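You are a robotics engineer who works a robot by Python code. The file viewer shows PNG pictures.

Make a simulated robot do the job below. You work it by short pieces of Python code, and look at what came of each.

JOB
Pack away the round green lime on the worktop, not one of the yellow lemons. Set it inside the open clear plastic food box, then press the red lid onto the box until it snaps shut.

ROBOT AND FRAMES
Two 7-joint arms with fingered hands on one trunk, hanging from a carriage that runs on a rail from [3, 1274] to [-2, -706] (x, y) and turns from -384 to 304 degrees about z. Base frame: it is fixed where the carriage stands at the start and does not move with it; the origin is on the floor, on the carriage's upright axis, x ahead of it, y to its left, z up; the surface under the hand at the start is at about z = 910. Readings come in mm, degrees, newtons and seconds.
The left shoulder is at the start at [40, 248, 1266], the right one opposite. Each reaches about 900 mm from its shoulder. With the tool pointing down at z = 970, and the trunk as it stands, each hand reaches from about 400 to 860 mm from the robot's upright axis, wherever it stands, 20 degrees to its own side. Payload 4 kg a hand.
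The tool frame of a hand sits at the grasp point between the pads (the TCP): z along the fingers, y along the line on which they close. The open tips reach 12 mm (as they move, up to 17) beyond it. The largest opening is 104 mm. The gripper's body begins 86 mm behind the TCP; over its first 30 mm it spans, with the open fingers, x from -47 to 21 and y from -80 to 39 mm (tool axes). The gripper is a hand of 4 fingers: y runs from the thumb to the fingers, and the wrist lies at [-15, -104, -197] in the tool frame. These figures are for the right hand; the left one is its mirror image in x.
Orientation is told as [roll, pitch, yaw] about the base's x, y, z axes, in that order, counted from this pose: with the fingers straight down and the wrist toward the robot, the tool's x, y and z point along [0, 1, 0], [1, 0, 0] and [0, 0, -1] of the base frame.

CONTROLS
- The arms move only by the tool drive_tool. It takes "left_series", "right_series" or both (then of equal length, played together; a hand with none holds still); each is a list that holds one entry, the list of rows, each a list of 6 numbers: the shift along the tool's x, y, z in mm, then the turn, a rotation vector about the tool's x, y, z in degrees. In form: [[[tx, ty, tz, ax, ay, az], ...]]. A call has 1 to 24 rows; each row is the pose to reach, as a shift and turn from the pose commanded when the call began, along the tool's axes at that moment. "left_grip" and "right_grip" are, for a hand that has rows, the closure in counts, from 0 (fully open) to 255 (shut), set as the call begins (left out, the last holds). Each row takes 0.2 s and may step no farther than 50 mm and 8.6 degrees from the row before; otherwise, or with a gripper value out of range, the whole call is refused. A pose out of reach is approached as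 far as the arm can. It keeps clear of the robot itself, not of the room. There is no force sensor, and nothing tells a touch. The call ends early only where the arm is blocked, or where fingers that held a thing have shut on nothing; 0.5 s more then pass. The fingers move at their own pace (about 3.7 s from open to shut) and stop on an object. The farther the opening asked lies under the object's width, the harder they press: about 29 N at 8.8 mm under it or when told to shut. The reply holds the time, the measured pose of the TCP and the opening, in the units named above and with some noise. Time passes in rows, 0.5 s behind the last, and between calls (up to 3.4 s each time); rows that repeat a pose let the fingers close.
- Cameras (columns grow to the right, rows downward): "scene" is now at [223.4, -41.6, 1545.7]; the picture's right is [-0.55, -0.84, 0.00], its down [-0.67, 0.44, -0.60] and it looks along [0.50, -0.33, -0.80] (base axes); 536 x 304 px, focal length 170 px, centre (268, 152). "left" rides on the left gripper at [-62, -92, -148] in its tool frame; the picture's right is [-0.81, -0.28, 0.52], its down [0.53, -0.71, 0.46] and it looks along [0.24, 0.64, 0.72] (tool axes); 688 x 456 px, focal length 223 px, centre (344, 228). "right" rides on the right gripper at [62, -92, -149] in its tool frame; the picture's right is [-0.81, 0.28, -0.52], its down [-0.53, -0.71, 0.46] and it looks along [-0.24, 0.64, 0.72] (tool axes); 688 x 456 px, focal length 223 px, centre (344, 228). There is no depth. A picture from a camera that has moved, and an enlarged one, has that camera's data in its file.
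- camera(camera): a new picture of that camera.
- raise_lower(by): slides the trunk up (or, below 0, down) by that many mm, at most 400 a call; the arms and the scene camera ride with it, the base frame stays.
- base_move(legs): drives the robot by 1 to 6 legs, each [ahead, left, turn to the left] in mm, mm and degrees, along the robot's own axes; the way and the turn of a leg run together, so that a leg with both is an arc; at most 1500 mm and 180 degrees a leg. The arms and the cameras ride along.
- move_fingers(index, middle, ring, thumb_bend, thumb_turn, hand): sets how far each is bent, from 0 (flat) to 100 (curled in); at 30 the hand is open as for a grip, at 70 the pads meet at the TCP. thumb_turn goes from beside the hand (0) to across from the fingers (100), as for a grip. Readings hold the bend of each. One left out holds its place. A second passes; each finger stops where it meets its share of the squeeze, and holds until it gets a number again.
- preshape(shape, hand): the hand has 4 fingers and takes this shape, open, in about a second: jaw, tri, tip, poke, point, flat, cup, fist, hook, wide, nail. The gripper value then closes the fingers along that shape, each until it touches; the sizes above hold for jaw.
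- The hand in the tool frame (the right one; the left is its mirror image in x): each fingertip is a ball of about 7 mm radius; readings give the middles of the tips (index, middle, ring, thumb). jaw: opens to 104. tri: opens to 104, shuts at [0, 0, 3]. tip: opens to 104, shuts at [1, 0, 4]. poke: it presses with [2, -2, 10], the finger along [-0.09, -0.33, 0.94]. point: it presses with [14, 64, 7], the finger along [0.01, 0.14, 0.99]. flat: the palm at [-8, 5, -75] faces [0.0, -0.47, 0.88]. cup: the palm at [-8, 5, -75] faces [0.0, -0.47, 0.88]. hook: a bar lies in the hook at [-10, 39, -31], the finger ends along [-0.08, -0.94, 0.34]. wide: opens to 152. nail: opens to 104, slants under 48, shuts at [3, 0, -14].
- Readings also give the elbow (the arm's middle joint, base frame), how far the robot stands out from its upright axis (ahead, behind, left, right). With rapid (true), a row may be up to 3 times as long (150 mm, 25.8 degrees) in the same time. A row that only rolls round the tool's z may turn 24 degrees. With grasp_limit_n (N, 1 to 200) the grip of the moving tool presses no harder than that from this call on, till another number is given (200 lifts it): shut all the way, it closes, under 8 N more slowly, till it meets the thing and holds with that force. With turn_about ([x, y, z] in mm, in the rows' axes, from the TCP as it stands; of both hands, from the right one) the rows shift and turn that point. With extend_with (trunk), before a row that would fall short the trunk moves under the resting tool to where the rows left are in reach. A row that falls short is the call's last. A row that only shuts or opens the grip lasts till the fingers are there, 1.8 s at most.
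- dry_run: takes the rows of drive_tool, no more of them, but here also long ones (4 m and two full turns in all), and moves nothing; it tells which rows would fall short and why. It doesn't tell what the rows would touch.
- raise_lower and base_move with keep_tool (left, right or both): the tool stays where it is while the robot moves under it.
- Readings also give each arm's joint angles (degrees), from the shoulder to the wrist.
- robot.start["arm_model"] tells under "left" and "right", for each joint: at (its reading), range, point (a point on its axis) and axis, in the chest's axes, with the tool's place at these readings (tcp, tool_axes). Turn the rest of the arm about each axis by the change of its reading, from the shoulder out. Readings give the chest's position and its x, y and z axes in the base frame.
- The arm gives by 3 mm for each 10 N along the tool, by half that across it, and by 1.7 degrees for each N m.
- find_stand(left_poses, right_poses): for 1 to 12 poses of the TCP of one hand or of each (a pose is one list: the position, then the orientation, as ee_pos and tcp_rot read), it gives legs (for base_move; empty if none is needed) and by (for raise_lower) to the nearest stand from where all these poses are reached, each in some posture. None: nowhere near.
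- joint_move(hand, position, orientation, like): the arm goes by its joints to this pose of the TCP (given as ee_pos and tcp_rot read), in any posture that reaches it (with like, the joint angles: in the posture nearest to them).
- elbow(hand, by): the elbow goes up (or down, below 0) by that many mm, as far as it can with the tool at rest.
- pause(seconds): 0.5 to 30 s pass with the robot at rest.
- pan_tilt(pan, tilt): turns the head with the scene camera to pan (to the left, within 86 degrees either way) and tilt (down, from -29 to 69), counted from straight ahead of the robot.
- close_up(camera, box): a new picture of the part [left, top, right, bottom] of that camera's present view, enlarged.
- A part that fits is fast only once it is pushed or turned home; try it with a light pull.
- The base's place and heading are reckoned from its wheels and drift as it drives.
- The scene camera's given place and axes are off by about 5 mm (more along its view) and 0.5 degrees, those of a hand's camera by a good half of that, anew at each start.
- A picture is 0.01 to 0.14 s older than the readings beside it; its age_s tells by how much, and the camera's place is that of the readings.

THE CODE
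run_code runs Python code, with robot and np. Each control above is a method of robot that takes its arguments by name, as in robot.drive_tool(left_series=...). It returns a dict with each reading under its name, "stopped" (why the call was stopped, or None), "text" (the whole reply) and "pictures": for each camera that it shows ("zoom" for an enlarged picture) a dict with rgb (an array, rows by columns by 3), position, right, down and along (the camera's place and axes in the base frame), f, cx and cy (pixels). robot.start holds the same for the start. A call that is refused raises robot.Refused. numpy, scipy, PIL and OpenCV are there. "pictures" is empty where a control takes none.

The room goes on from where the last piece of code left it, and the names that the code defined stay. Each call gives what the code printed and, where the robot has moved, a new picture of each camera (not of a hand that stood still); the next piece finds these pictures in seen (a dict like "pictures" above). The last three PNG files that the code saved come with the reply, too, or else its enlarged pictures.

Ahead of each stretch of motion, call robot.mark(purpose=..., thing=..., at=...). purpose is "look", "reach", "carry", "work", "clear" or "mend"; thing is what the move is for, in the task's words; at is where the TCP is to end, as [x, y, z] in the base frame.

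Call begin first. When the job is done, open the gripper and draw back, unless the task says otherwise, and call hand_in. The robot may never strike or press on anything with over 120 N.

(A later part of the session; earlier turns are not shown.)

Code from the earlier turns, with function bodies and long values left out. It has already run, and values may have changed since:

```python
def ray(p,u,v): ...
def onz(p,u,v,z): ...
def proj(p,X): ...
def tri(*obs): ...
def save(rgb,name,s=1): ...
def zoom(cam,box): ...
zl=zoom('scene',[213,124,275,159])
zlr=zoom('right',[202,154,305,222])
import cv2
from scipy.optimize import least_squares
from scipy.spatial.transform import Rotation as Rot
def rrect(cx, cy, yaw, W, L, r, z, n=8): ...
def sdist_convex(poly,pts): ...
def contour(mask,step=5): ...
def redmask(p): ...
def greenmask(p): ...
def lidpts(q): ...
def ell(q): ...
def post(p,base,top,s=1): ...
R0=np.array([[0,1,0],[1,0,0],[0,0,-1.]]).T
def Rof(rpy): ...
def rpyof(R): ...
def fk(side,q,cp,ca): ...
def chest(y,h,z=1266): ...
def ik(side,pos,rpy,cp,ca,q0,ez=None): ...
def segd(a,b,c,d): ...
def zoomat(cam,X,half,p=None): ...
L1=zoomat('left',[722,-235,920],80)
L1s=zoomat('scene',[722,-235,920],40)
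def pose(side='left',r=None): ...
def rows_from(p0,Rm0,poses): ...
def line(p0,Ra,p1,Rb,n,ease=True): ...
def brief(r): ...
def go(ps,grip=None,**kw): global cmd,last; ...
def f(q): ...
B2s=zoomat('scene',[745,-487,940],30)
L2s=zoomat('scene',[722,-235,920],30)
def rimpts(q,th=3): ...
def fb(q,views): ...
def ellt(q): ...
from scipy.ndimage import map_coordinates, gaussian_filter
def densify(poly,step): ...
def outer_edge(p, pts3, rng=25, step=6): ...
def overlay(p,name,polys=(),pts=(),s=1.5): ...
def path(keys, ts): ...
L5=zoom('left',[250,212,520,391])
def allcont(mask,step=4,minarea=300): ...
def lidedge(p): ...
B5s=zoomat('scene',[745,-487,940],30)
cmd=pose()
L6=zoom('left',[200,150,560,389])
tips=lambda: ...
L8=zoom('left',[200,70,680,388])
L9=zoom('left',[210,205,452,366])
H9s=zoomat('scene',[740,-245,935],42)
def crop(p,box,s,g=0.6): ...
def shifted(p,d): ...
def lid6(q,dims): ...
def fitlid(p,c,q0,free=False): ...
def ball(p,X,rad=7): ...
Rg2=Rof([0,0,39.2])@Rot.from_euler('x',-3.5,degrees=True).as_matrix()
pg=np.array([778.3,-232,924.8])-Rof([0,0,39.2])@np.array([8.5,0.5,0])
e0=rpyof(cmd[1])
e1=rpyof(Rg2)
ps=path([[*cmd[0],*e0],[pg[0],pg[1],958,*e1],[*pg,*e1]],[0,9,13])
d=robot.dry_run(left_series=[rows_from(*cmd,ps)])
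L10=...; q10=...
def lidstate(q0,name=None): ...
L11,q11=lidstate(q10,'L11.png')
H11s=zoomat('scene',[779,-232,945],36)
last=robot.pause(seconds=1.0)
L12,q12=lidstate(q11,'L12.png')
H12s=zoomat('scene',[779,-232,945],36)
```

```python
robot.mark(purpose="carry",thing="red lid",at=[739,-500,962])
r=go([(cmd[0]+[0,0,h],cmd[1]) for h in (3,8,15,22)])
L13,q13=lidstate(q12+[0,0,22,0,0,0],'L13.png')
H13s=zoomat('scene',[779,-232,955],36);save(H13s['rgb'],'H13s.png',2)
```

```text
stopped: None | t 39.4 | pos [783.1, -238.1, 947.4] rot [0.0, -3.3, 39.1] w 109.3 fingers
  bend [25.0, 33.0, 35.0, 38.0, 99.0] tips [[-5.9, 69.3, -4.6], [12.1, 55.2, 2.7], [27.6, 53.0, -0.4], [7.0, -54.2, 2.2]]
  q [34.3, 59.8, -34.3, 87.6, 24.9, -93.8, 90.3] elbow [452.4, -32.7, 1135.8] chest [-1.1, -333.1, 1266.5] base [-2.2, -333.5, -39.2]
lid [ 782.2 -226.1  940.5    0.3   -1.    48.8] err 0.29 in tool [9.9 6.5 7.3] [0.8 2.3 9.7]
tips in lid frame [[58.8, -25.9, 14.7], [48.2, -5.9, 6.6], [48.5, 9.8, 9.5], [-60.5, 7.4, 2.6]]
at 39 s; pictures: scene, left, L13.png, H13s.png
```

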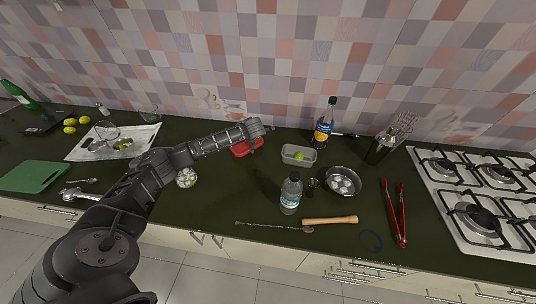

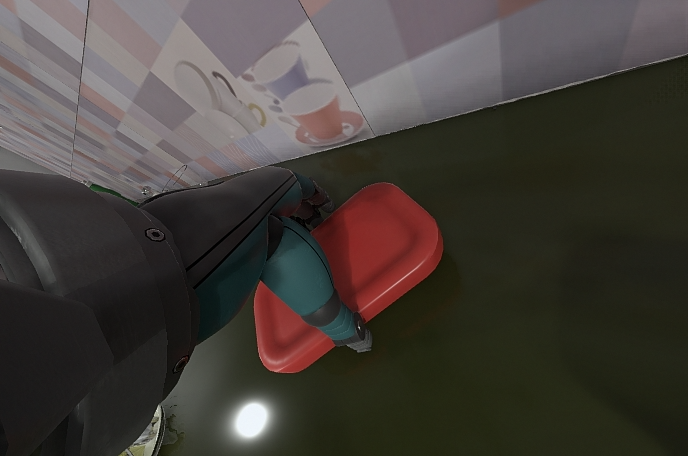

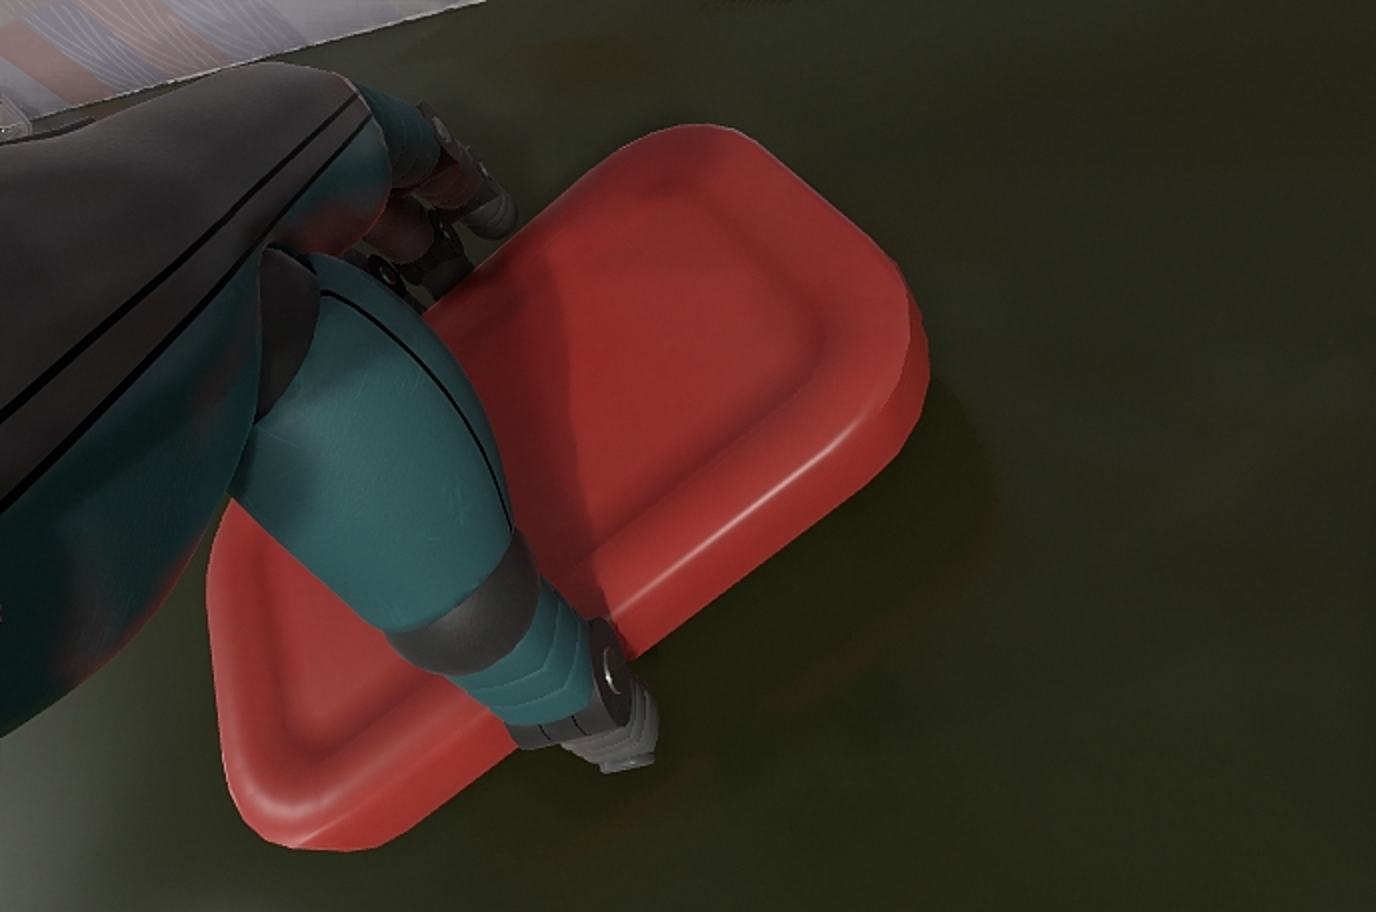

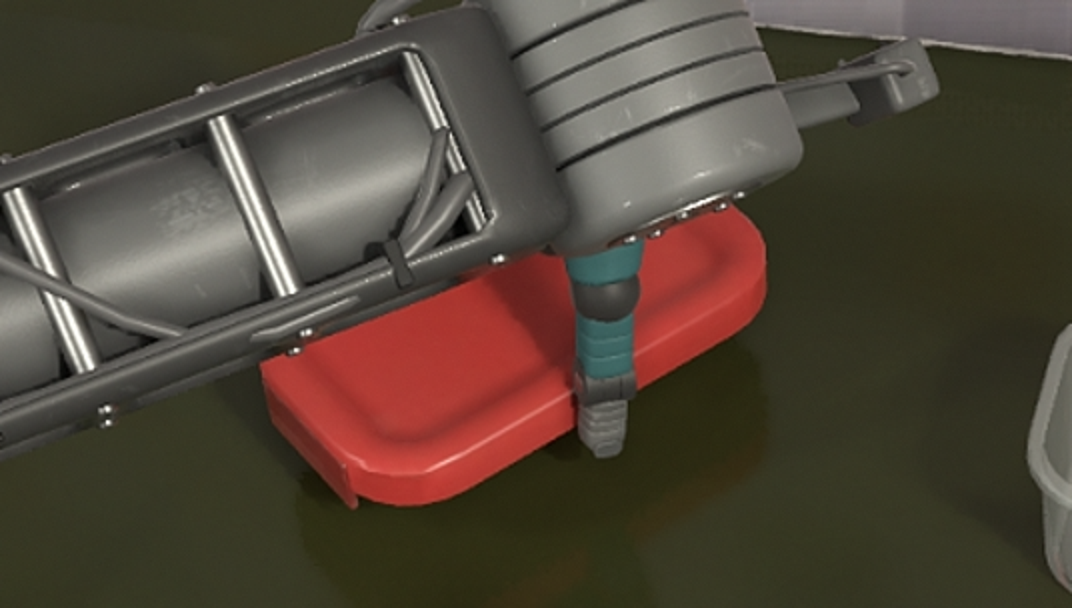

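```python
def lidparts(q,d):
    W,L,r,h,a,b,Wf,tf,fl=d
    body=np.r_[rrect(0,0,0,W,L,r,0,6),rrect(0,0,0,W,L,r,h,6),rrect(0,0,0,W-2*a,L-2*a,r-a,h+b,6)]
    fs=[np.array([[sx*Wf/2,s*(L/2+t),z] for sx in(-1,1) for t in(0,tf) for z in(-fl,12.8)]) for s in(-1,1)]
    Rm=Rot.from_euler('xyz',q[3:6],degrees=True).as_matrix()
    return [X@Rm.T+q[:3] for X in [body]+fs]
def lidres(p,c,q,d): return np.min([sdist_convex(proj(p,X),c) for X in lidparts(q,d)],0)
def subedge(p,step=4):
    a=p['rgb'].astype(float);s=gaussian_filter(a[...,0]-a[...,1],0.6);m=redmask(p)
    c=allcont(m,step);gs=gaussian_filter(m.astype(float),2);gy,gx=np.gradient(gs);out=[];H,W=m.shape;t=np.arange(-4,4.01,0.25)
    for u,v in c:
        if min(u,v)<6 or u>W-6 or v>H-6: continue
        n=-np.array([gx[int(v),int(u)],gy[int(v),int(u)]]);n/=np.linalg.norm(n)+1e-9
        xy=np.array([u,v])+t[:,None]*n;pr=map_coordinates(s,[xy[:,1]-.5,xy[:,0]-.5],order=1)
        k=np.argmax(pr<(pr[:6].mean()+pr[-4:].mean())/2)
        if k>0: out.append(xy[k]-n*0.125)
    return np.array(out)
D0=np.array([96,168,28,13,3,2,52,2,8.])
views=[(zl,[725,-236,917,0,0,0]),(zlr,[718,-235,917,0,0,0]),(L1,[722,-238,917,0,0,0]),(L2s,[723,-233,917,0,0,0]),(L5,[724,-239,919,0,0,0]),(L6,[726,-238,919,0,0,0]),(L9,[780,-232,918,0,0,47]),(L10,[778,-229,918,0,0,47]),(H9s,[778,-225,915,0,0,47]),(L1s,[724,-236,917,0,0,0])]
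VV=[]
for p,q0 in views:
    q,_=fitlid(p,lidedge(p),np.array(q0,float));c=subedge(p)
    rr=least_squares(lambda x:lidres(p,c,np.r_[x[:3],0,0,x[3]],D0),q[[0,1,2,5]],loss='cauchy',f_scale=0.7)
    c=c[abs(rr.fun)<3];VV.append((p,c,rr.x))
def F(x):
    d=x[:9];out=[]
    for i,(p,c,_) in enumerate(VV):
        y=x[9+4*i:13+4*i];out.append(lidres(p,c,np.r_[y[:3],0,0,y[3]],d))
    out.append([(d[1]+2*d[7]-171.5)*3,(d[4]-3)*0.1,(d[5]-2)*0.1])
    return np.concatenate(out)
rr=least_squares(F,np.r_[D0,np.concatenate([v[2] for v in VV])],loss='soft_l1',f_scale=0.4,max_nfev=40)
DL=rr.x[:9];print('W L r h a b Wf tf fl',DL,np.median(abs(rr.fun)));print(rr.x[9:].reshape(-1,4))
```

```text
W L r h a b Wf tf fl [ 97.7 171.   29.5  15.4   3.    2.   48.8   0.3   8.2] 0.1340412825318822
[[ 730.3 -238.2  906.5   -0.4]
 [ 718.5 -234.9  912.8    0.1]
 [ 721.6 -243.4  918.2   -0.4]
 [ 727.8 -230.7  908.2   -0.4]
 [ 724.1 -239.1  917.6   -0.3]
 [ 726.  -238.4  917.    -0. ]
 [ 780.  -232.   915.9   47.2]
 [ 777.9 -229.4  916.2   47.3]
 [ 784.5 -223.4  906.9   47.1]
 [ 727.3 -232.4  905.2   -0.3]]
at 39 s; pictures: none, as the robot has not moved
```

```python
def lidpolys(q,d):
    b,f1,f2=lidparts(q,d);return [b[:24],b[24:48],f1[[2,3,7,6]],f2[[2,3,7,6]]]
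X4=rr.x[9:].reshape(-1,4)
for i,nm in ((2,'o1.png'),(5,'o2.png'),(1,'o3.png')):
    y=X4[i];overlay(VV[i][0],nm,lidpolys(np.r_[y[:3],0,0,y[3]],DL),[],2)
```

```text
at 39 s; pictures: o1.png, o2.png, o3.png
```

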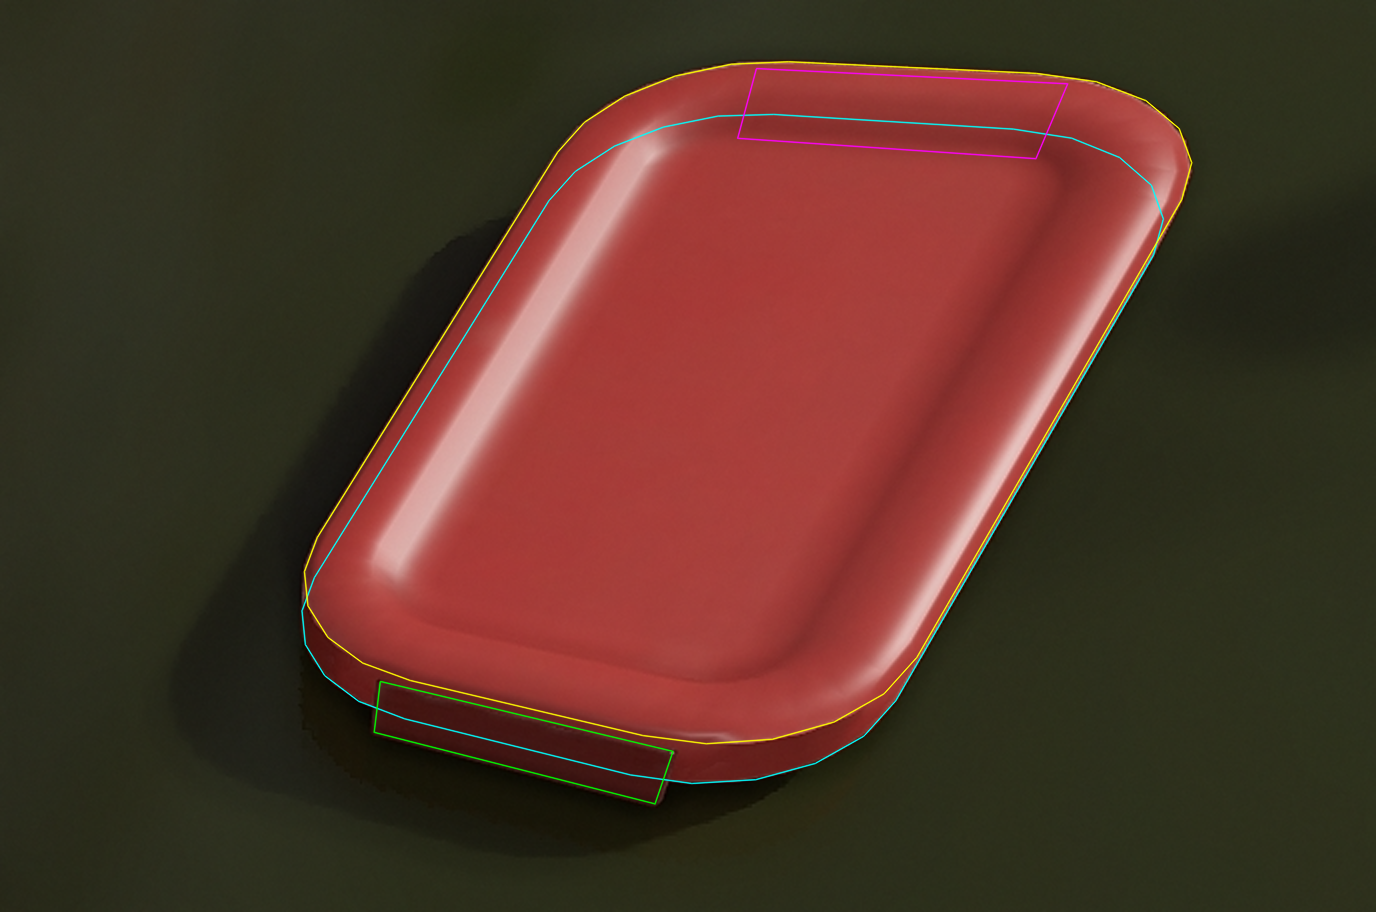

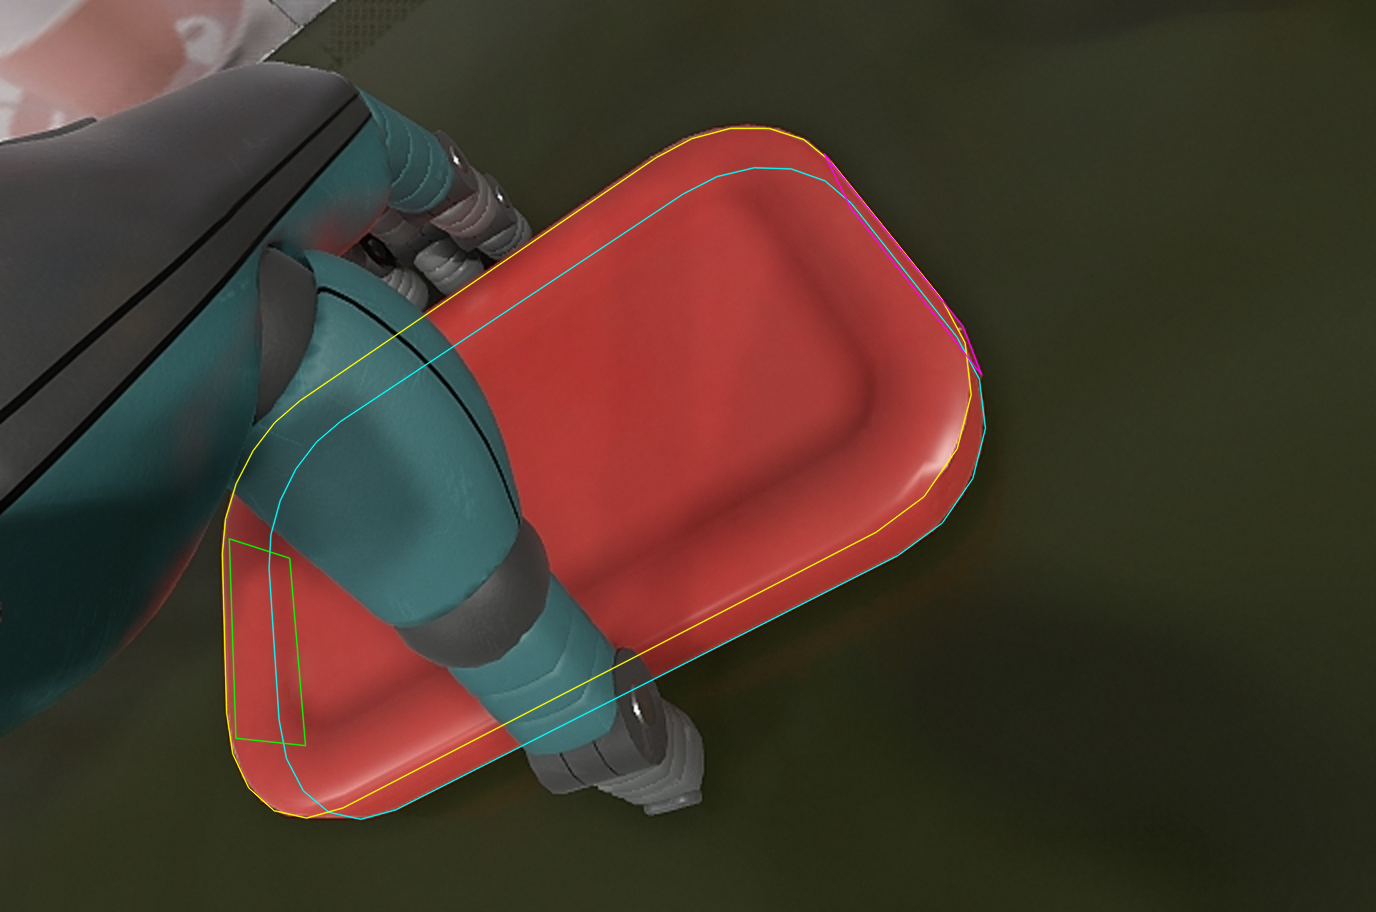

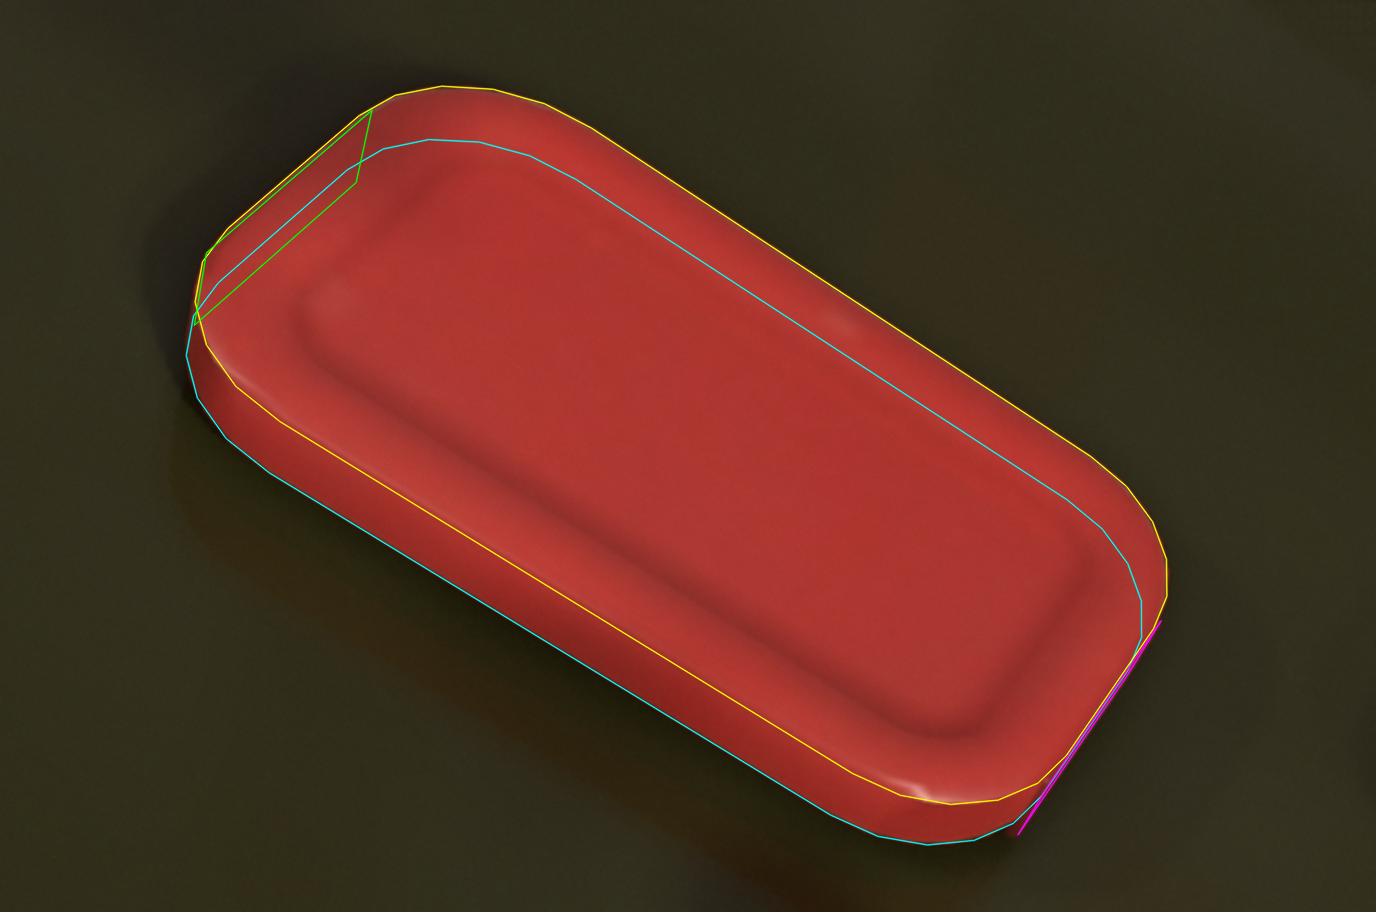

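```python
def fitlid2(p,q0,free=False,fixz=None):
    q,_=fitlid(p,lidedge(p),np.array(q0,float));c=subedge(p,3)
    rr=least_squares(lambda x:lidres(p,c,np.r_[x[:3],0,0,x[3]],DL),q[[0,1,2,5]],loss='cauchy',f_scale=0.7)
    q=np.r_[rr.x[:3],0,0,rr.x[3]];c=c[abs(rr.fun)<4]
    if free: rr=least_squares(lambda x:lidres(p,c,x,DL),q,loss='cauchy',f_scale=0.7);q=rr.x
    if fixz is not None:
        rr=least_squares(lambda x:lidres(p,c,np.r_[x[:2],fixz,0,0,x[2]],DL),np.r_[onz(p,*proj(p,q[:3]),fixz)[:2],q[5]],loss='soft_l1');q=np.r_[rr.x[:2],fixz,0,0,rr.x[2]]
    return q
ql=fitlid2(L13,q13);print(ql,fitlid2(L13,q13,True),'table ref',fitlid2(L10,q10,True))
p0,Ra=pose();lid_t=Ra.T@(ql[:3]-p0);print(lid_t)
rim8=np.array([[717,272],[724,246],[745,222],[900,131],[1050,48],[1120,9],[725,303],[746,332],[800,386],[835,411],[880,421],[925,415],[1100,338],[1300,247]])/2
r=least_squares(lambda q:sdist_convex(proj(L8,rimpts([*q[:3],90,163.2,25.5,968])),rim8),[746,-494,-6]);print('box from L8',r.x,np.std(r.fun))
dy=-6.1-ql[5];Rt=Rot.from_euler('z',dy,degrees=True).as_matrix()@cmd[1]
pt=np.array([746.5,-492.5,993])-Rt@lid_t;print(pt,rpyof(Rt))
e0=rpyof(cmd[1]);e1=rpyof(Rt)
ps=path([[*cmd[0],*e0],[cmd[0][0]-3,cmd[0][1]-18,992,*(e0*0.85+e1*0.15)],[pt[0]+12,-400,1006,*(e0*0.2+e1*0.8)],[pt[0]+1,pt[1]+10,pt[2]+1,*(e0*0.01+e1*0.99)],[*pt,*e1]],[0,4,11,15,17])
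d=robot.dry_run(left_series=[rows_from(*cmd,ps)]);print(d['text'])
q=np.array(last['left_joint angles'])
for p,R in ps[4::4]:
    q,e,pts=ik('left',p,rpyof(R),np.array(last['chest position']),last['chest axes'],q,ez=1125);print(q,pts[3],pts[5],round(segd(pts[3],pts[5],[502,-466,910],[502,-466,1135])))
if 'every row is in reach' in d['text']:
    robot.mark(purpose="carry",thing="red lid",at=[float(pt[0]),float(pt[1]),968])
    r=go(ps)
    L14=zoom('left',[200,150,600,415]);r14=last;save(L14['rgb'],'L14.png',2)
    H14s=zoomat('scene',[745,-487,965],36);save(H14s['rgb'],'H14s.png',2)
```

```text
[ 782.  -226.4  939.2    0.     0.    48.6] [ 781.9 -226.2  939.6   -0.4   -0.7   48.4] table ref [ 777.9 -229.3  916.5   -0.2   -0.5   47.2]
[9.8 6.  8.5]
box from L8 [ 746.6 -491.4   -7.1] 1.057290023525097
[ 737.6 -500.2 1001.1] [ -0.   -3.5 -15.5]
every row is in reach
left fingertips at the last pose, as now bent (base frame): [[802.0, -523.0, 1010.0], [795.0, -502.0, 1002.0], [796.0, -486.0, 1005.0], [687.0, -479.0, 996.0]]
[ 32.3  57.6 -24.9  93.6  22.9 -94.9  76.9] [ 450.3  -36.4 1125.1] [ 668.  -307.5 1186. ] 235
[ 36.9  55.4 -30.5  97.   27.  -86.4  63.9] [ 458.2  -53.9 1125. ] [ 641.4 -347.2 1195.2] 193
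[ 46.9  48.  -40.6  91.9  29.2 -80.3  55. ] [ 474.4 -106.7 1125. ] [ 631.7 -414.8 1194.9] 150
[ 51.3  42.5 -44.8  86.8  28.7 -78.3  52.8] [ 479.5 -142.4 1125. ] [ 629.5 -454.8 1191.7] 129
stopped: None | t 43.1 | pos [737.9, -499.6, 1002.9] rot [-0.2, -3.5, -15.5] w 109.3 fingers
  bend [25.0, 33.0, 35.0, 38.0, 99.0] tips [[-5.9, 69.3, -4.6], [12.1, 55.2, 2.7], [27.6, 53.0, -0.4], [7.0, -54.2, 2.2]]
  q [50.9, 42.7, -44.0, 87.2, 28.8, -78.5, 52.5] elbow [479.1, -139.1, 1124.3] chest [-1.2, -333.1, 1266.0] base [-2.2, -333.5, -39.2]
at 43 s; pictures: scene, left, L14.png, H14s.png
```

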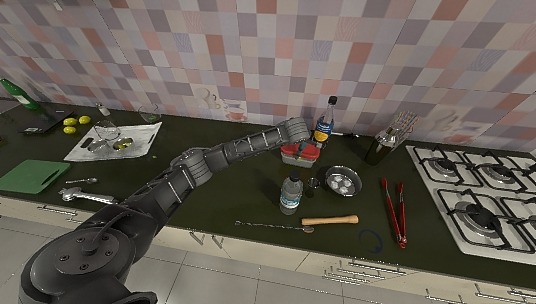

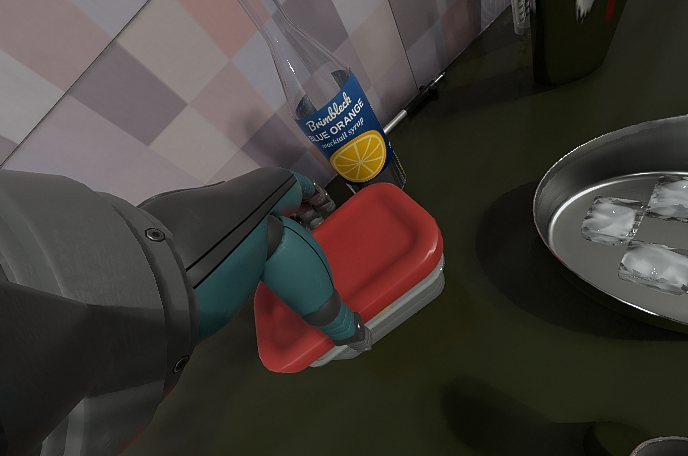

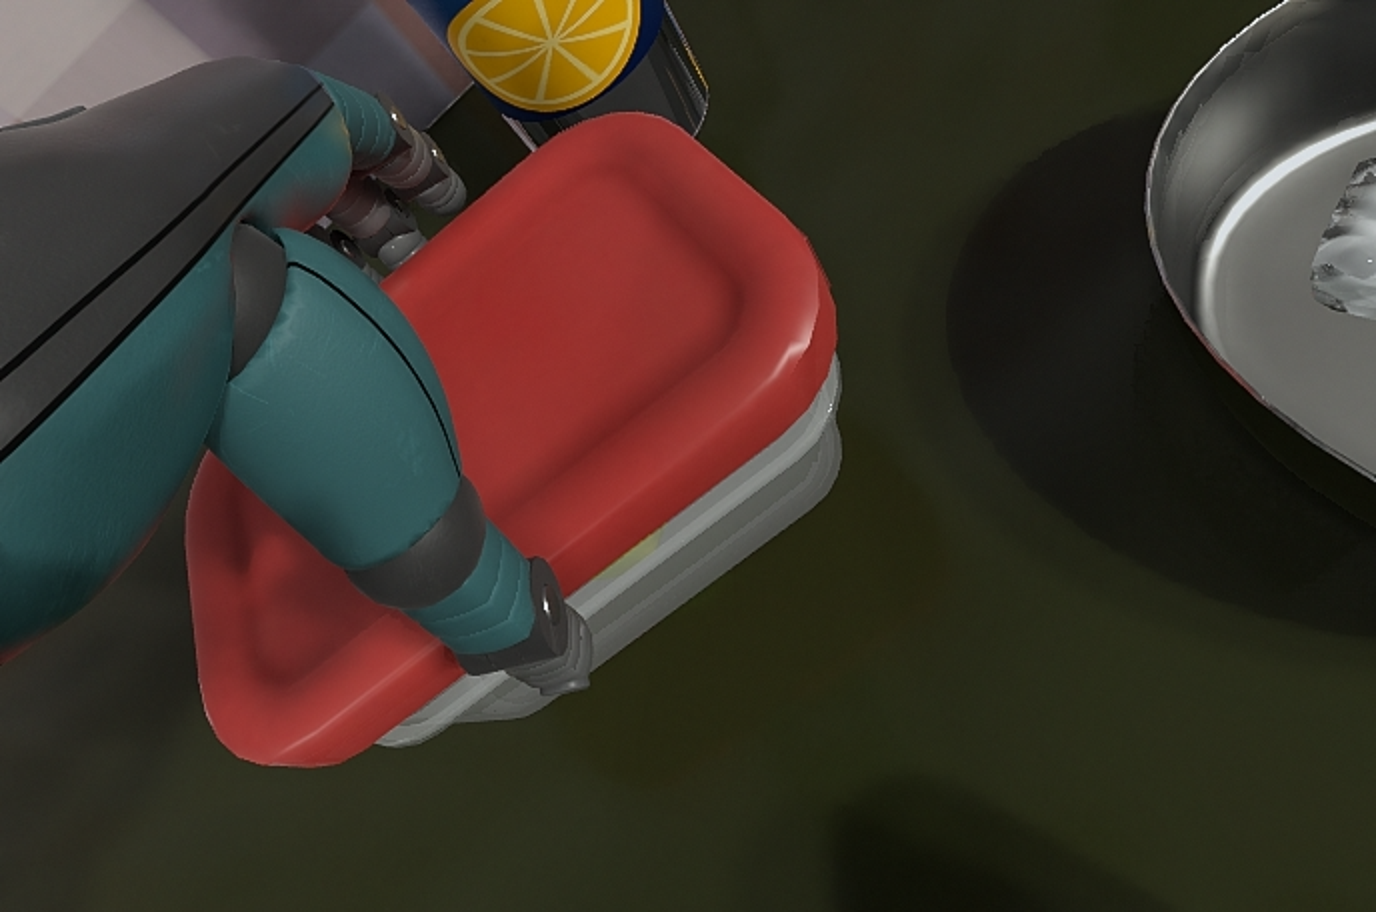

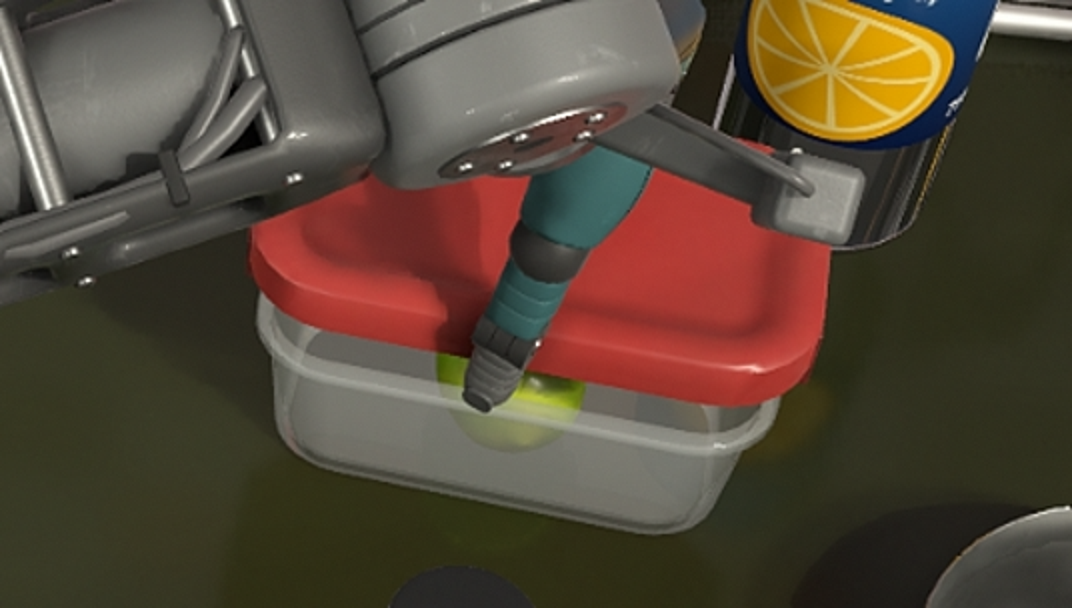

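```python
def stepedge(p,pts3,rng=5,step=4,thr=6):
    # strongest bright-to-dark step going outward near the model outline, on grey plastic only
    rgb=p['rgb'].astype(float);a=gaussian_filter(rgb[...,2],0.6);red=cv2.dilate(redmask(p).astype(np.uint8),np.ones((5,5)))
    c,n=densify(proj(p,pts3),step);out=[];t=np.arange(-rng,rng,0.25)
    for ci,ni in zip(c,n):
        xy=ci+t[:,None]*ni;v=map_coordinates(a,[xy[:,1]-.5,xy[:,0]-.5],order=3)
        g=-np.gradient(v)*4;k=np.argmax(g)
        u_,v_=(xy[k]-2*ni).astype(int);col=rgb[v_,u_]
        if g[k]>thr and 0<k<len(t)-1 and not red[v_,u_] and np.ptp(col)<22 and col.mean()>70: out.append(xy[k])
    return np.array(out)
BD=[90,163.2,25.5]
def align(ph,ps_,q0,zrim=968,lim=None):
    qh=fitlid2(ph,q0);print('lid hand',qh,'free',fitlid2(ph,q0,True))
    cs=subedge(ps_,2)
    rr=least_squares(lambda x:lidres(ps_,cs,np.r_[x[:2],qh[2]-4,0,0,x[2]],DL),[qh[0],qh[1]+8,qh[5]],loss='arctan',f_scale=5)
    rr=least_squares(lambda x:lidres(ps_,cs,np.r_[x[:2],qh[2]-4,0,0,x[2]],DL),rr.x,loss='arctan',f_scale=1.2)
    qs=np.r_[rr.x[:2],qh[2]-4,0,0,rr.x[2]];print('lid scene',qs,(abs(rr.fun)<1.5).sum(),len(cs))
    return qh,qs
qh,qs=align(L14,H14s,[746,-492,995,0,0,-6])
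eh=np.array([[840,370],[841,390],[836,412],[820,437],[790,466],[700,531],[610,602],[440,730],[420,743],[398,748],[378,744]])/2
es=np.array([[256,320],[262,345],[285,365],[330,384],[420,400],[600,435],[690,451],[720,452],[750,444],[770,427],[779,405]])/2
def rel(x,eh,es,ph,ps_):
    return np.r_[sdist_convex(proj(ph,rimpts([qh[0]+x[0],qh[1]+x[1],qh[5]+x[3],*BD,qh[2]+x[2]])),eh),sdist_convex(proj(ps_,rimpts([qs[0]+x[0],qs[1]+x[1],qs[5]+x[3],*BD,qs[2]+x[2]])),es)]
r=least_squares(lambda x:rel(x,eh,es,L14,H14s),[0,0,-27,0]);print('box - lid',r.x,r.fun)
x=r.x
eh2=stepedge(L14,rimpts([qh[0]+x[0],qh[1]+x[1],qh[5]+x[3],*BD,qh[2]+x[2]]),3);es2=stepedge(H14s,rimpts([qs[0]+x[0],qs[1]+x[1],qs[5]+x[3],*BD,qs[2]+x[2]]),3)
r=least_squares(lambda x:rel(x,eh2,es2,L14,H14s),x,loss='cauchy',f_scale=0.7);x=r.x;print('box - lid',x,np.median(abs(r.fun)))
overlay(L14,'o1.png',[lidpolys(qh,DL)[0],rrect(qh[0]+x[0],qh[1]+x[1],qh[5]+x[3],*BD,qh[2]+x[2]-3)],eh2,2)
overlay(H14s,'o2.png',[lidpolys(qs,DL)[0],rrect(qs[0]+x[0],qs[1]+x[1],qs[5]+x[3],*BD,qs[2]+x[2]-3),lidpolys(qs,DL)[1]],es2,2)
```

```text
lid hand [ 746.1 -491.   996.     0.     0.    -6. ] free [ 746.1 -490.8  996.4   -0.6   -0.9   -6.3]
lid scene [ 743.6 -482.8  992.     0.     0.    -6.1] 150 383
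box - lid [  2.5  -0.4 -26.8   0.4] [-0.8  0.1  0.6 -0.1  0.7 -0.7  0.3 -0.3  0.2  0.6 -0.4 -2.  -0.3 -0.7
  1.3  0.4  0.3 -0.4 -0.4 -0.2 -0.5 -0.8]
box - lid [  3.3  -0.1 -28.7   0.2] 0.20289572088665864
at 43 s; pictures: o1.png, o2.png
```

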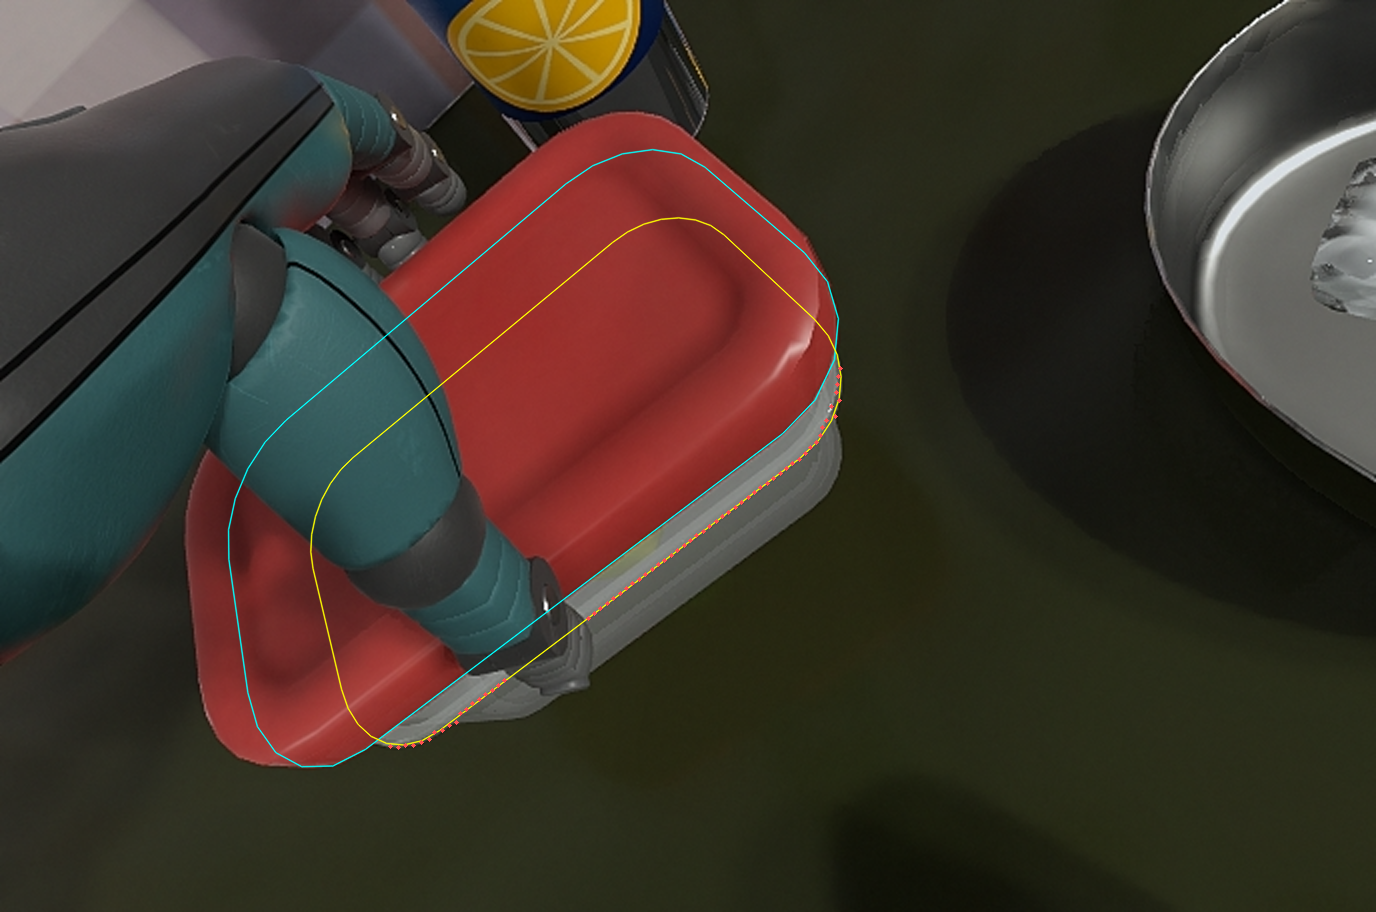

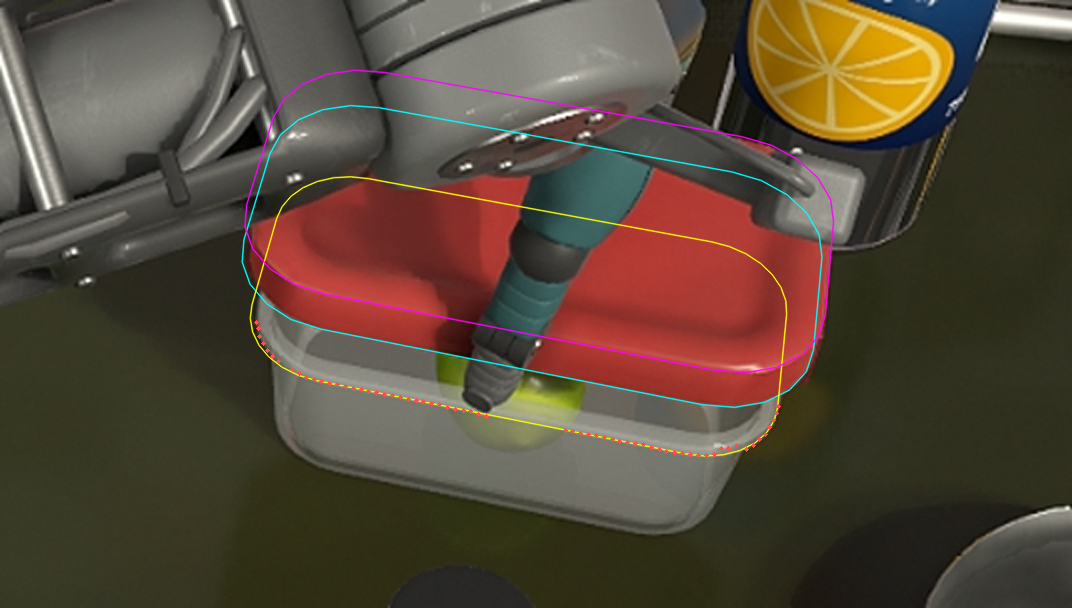

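```python
p0=cmd[0].copy()
r=go([(p0+np.array(d),cmd[1]) for d in ([1.5,-0.2,-5],[2.6,-0.3,-12],[2.6,-0.3,-19],[2.6,-0.3,-23])])
L15=zoom('left',[230,170,550,382]);r15=last
H15s=zoomat('scene',[745,-487,960],30)
qh,qs=align(L15,H15s,[748,-492,973,0,0,-6])
x=np.array([0,0,-5,0.2])
es2=stepedge(H15s,rimpts([qs[0]+x[0],qs[1]+x[1],qs[5]+x[3],*BD,qs[2]+x[2]]),3)
overlay(L15,'o1.png',[],[],2)
overlay(H15s,'o2.png',[],[],2.5)
```

```text
stopped: None | t 44.2 | pos [739.3, -498.4, 977.5] rot [-0.2, -3.5, -15.5] w 109.3 fingers
  bend [25.0, 33.0, 35.0, 38.0, 99.0] tips [[-5.9, 69.3, -4.6], [12.1, 55.2, 2.7], [27.6, 53.0, -0.4], [7.0, -54.2, 2.2]]
  q [49.0, 42.2, -44.5, 85.7, 27.4, -75.7, 53.1] elbow [474.0, -141.5, 1114.1] chest [-1.2, -333.2, 1266.0] base [-2.2, -333.5, -39.2]
lid hand [ 747.5 -492.5  970.     0.     0.    -6. ] free [ 747.6 -492.4  970.5   -0.7   -0.8   -6.3]
lid scene [ 747.1 -482.6  966.     0.     0.    -6.2] 220 525
at 44 s; pictures: scene, left, o1.png, o2.png
```

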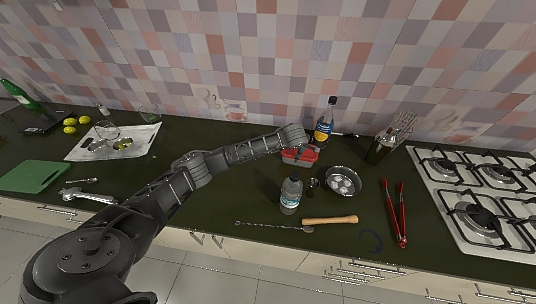

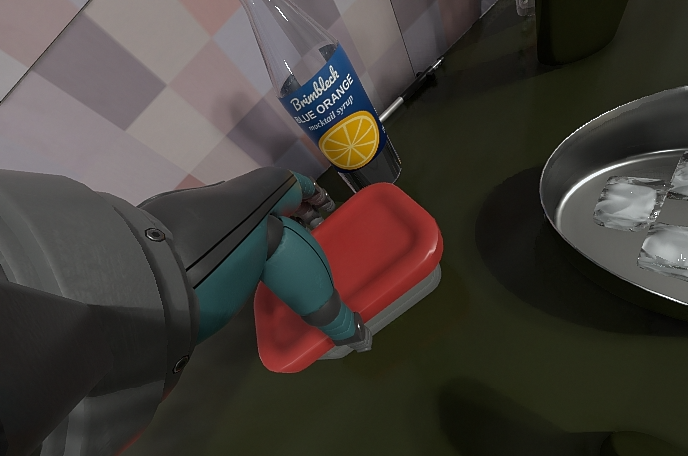

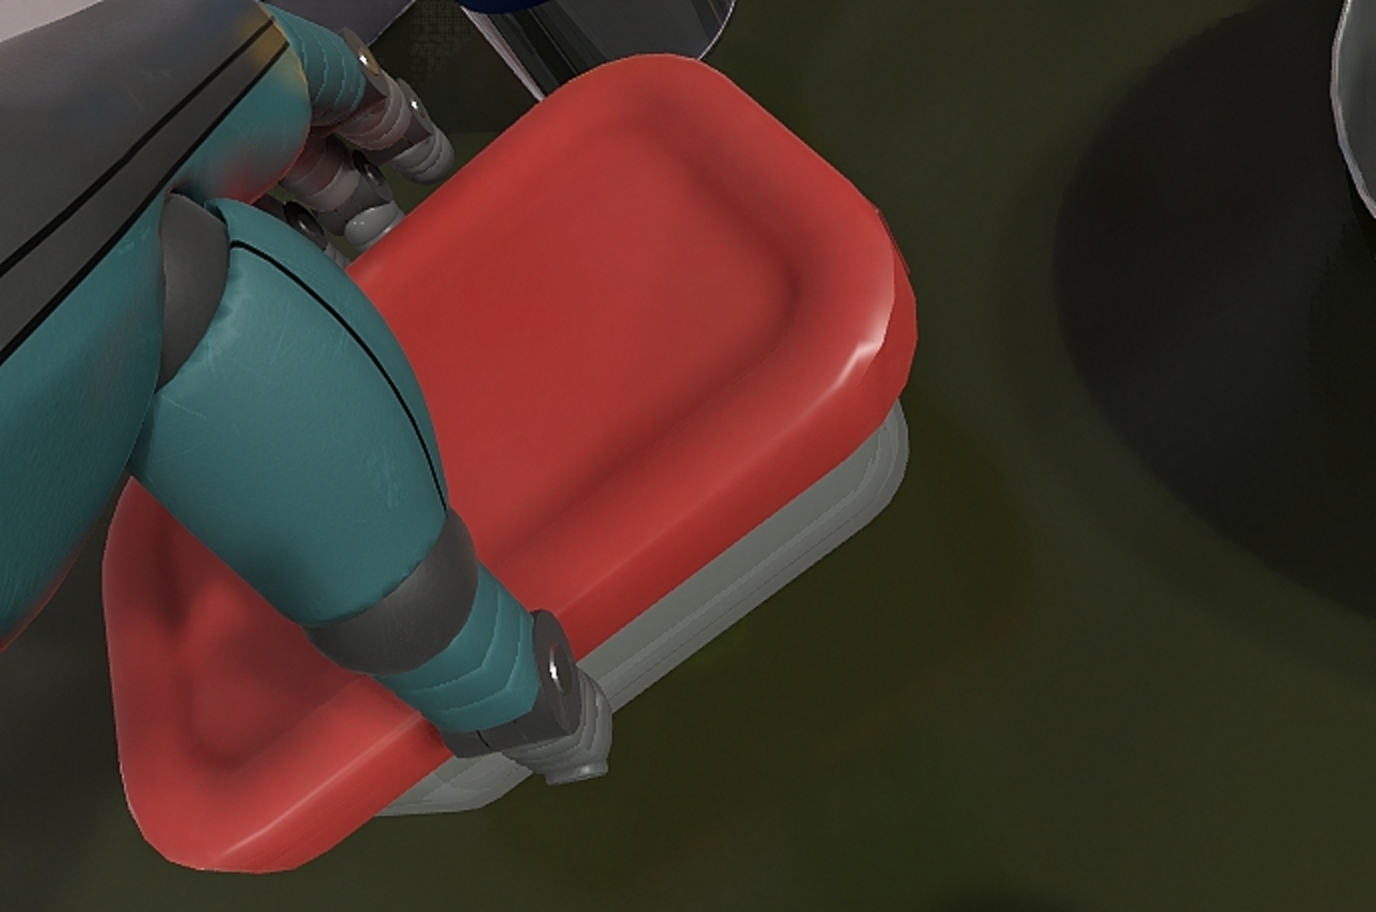

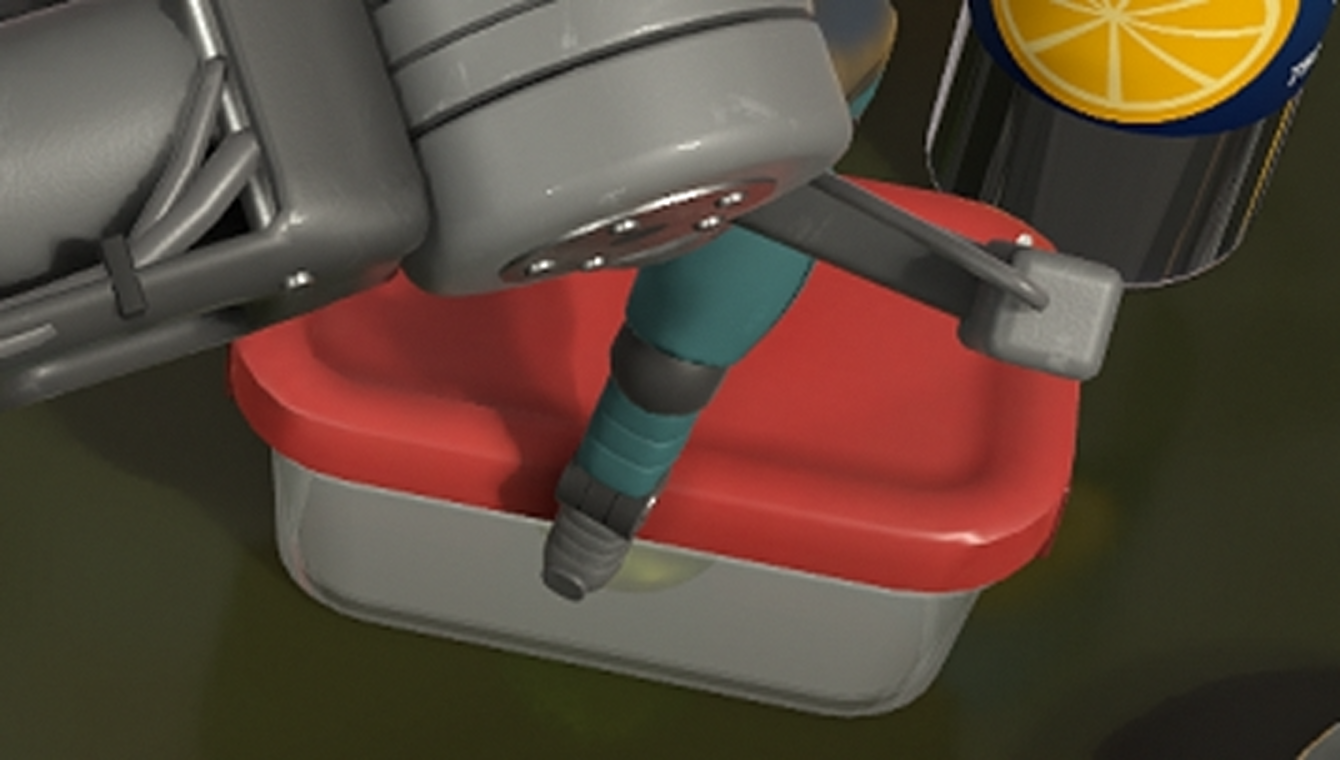

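```python
print([ (p['f'],p['cx'],p['cy']) for p in (B5s,B2s,H15s)])
def warp_to(src,dst):
    s=dst['f']/src['f'];M=np.array([[s,0,(dst['cx']-.5)-s*(src['cx']-.5)],[0,s,(dst['cy']-.5)-s*(src['cy']-.5)]])
    return cv2.warpAffine(src['rgb'],M,dst['rgb'].shape[1::-1],flags=cv2.INTER_CUBIC)
wb=warp_to(B5s,H15s);save(0.5*wb+0.5*H15s['rgb'],'blend.png',2.5)
Bw=dict(H15s);Bw['rgb']=wb
e=stepedge(Bw,rimpts([746,-483.9,-5.8,89.5,161.1,24,964.5]),4)
rb=least_squares(lambda q:sdist_convex(proj(Bw,rimpts([*q,964.5])),e),[746,-483.9,-5.8,89.5,161.1,24],loss='cauchy',f_scale=0.7);print('box scene',rb.x)
cs=subedge(H15s,2)
for dz in (1,2.5,4):
    f=lambda x:lidres(H15s,cs,np.r_[x[:2],964.5+dz,0,0,x[2]],DL*x[3])
    r=least_squares(f,[746,-483.5,-6,0.985],loss='arctan',f_scale=3,x_scale=[1,1,1,0.01]);r=least_squares(f,r.x,loss='arctan',f_scale=1,x_scale=[1,1,1,0.01]);print(dz,r.x[:3],'%.3f'%r.x[3],(abs(r.fun)<1).sum())
# box floor outline in the hand camera, before and now
b14=np.array([[838,430],[842,460],[836,488],[818,508],[700,592],[600,663],[545,706],[520,718],[490,721]])/2
b15=np.array([[904,415],[909,445],[903,482],[880,513],[750,608],[620,700],[520,783],[480,807],[440,813]])/2
q14=np.array([746.1,-491,996]);bc=q14[:2]+[2.9,-0.3]
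r=least_squares(lambda y:np.r_[sdist_convex(proj(L14,rrect(*bc,-5.8,y[0],y[1],y[2],911)),b14)],[73.5,145.5,22]);fl_=r.x;print(fl_,r.fun)
for p,b,ql_ in ((L14,b14,q14),(L15,b15,qh)):
    r=least_squares(lambda y:sdist_convex(proj(p,rrect(*y,-5.8,*fl_,911)),b),bc);print('box',r.x,'box - lid',r.x-ql_[:2])
```

```text
[(1519.8, -8.9, 116.3), (1519.8, -8.9, 116.3), (1519.8, -17.9, 143.1)]
box scene [ 744.7 -483.8   -5.9   89.7  160.9   25.3]
1 [ 747.2 -483.2   -6. ] 0.994 232
2.5 [ 745.8 -483.    -6. ] 0.991 232
4 [ 744.4 -482.9   -6. ] 0.989 232
[ 72.  145.1  19.1] [-1.1 -1.6  0.7  1.6  0.1 -1.2 -0.4 -0.9  2.9]
box [ 749.  -490.3] box - lid [2.9 0.7]
box [ 748.  -492.7] box - lid [ 0.5 -0.1]
at 44 s; pictures: blend.png
```

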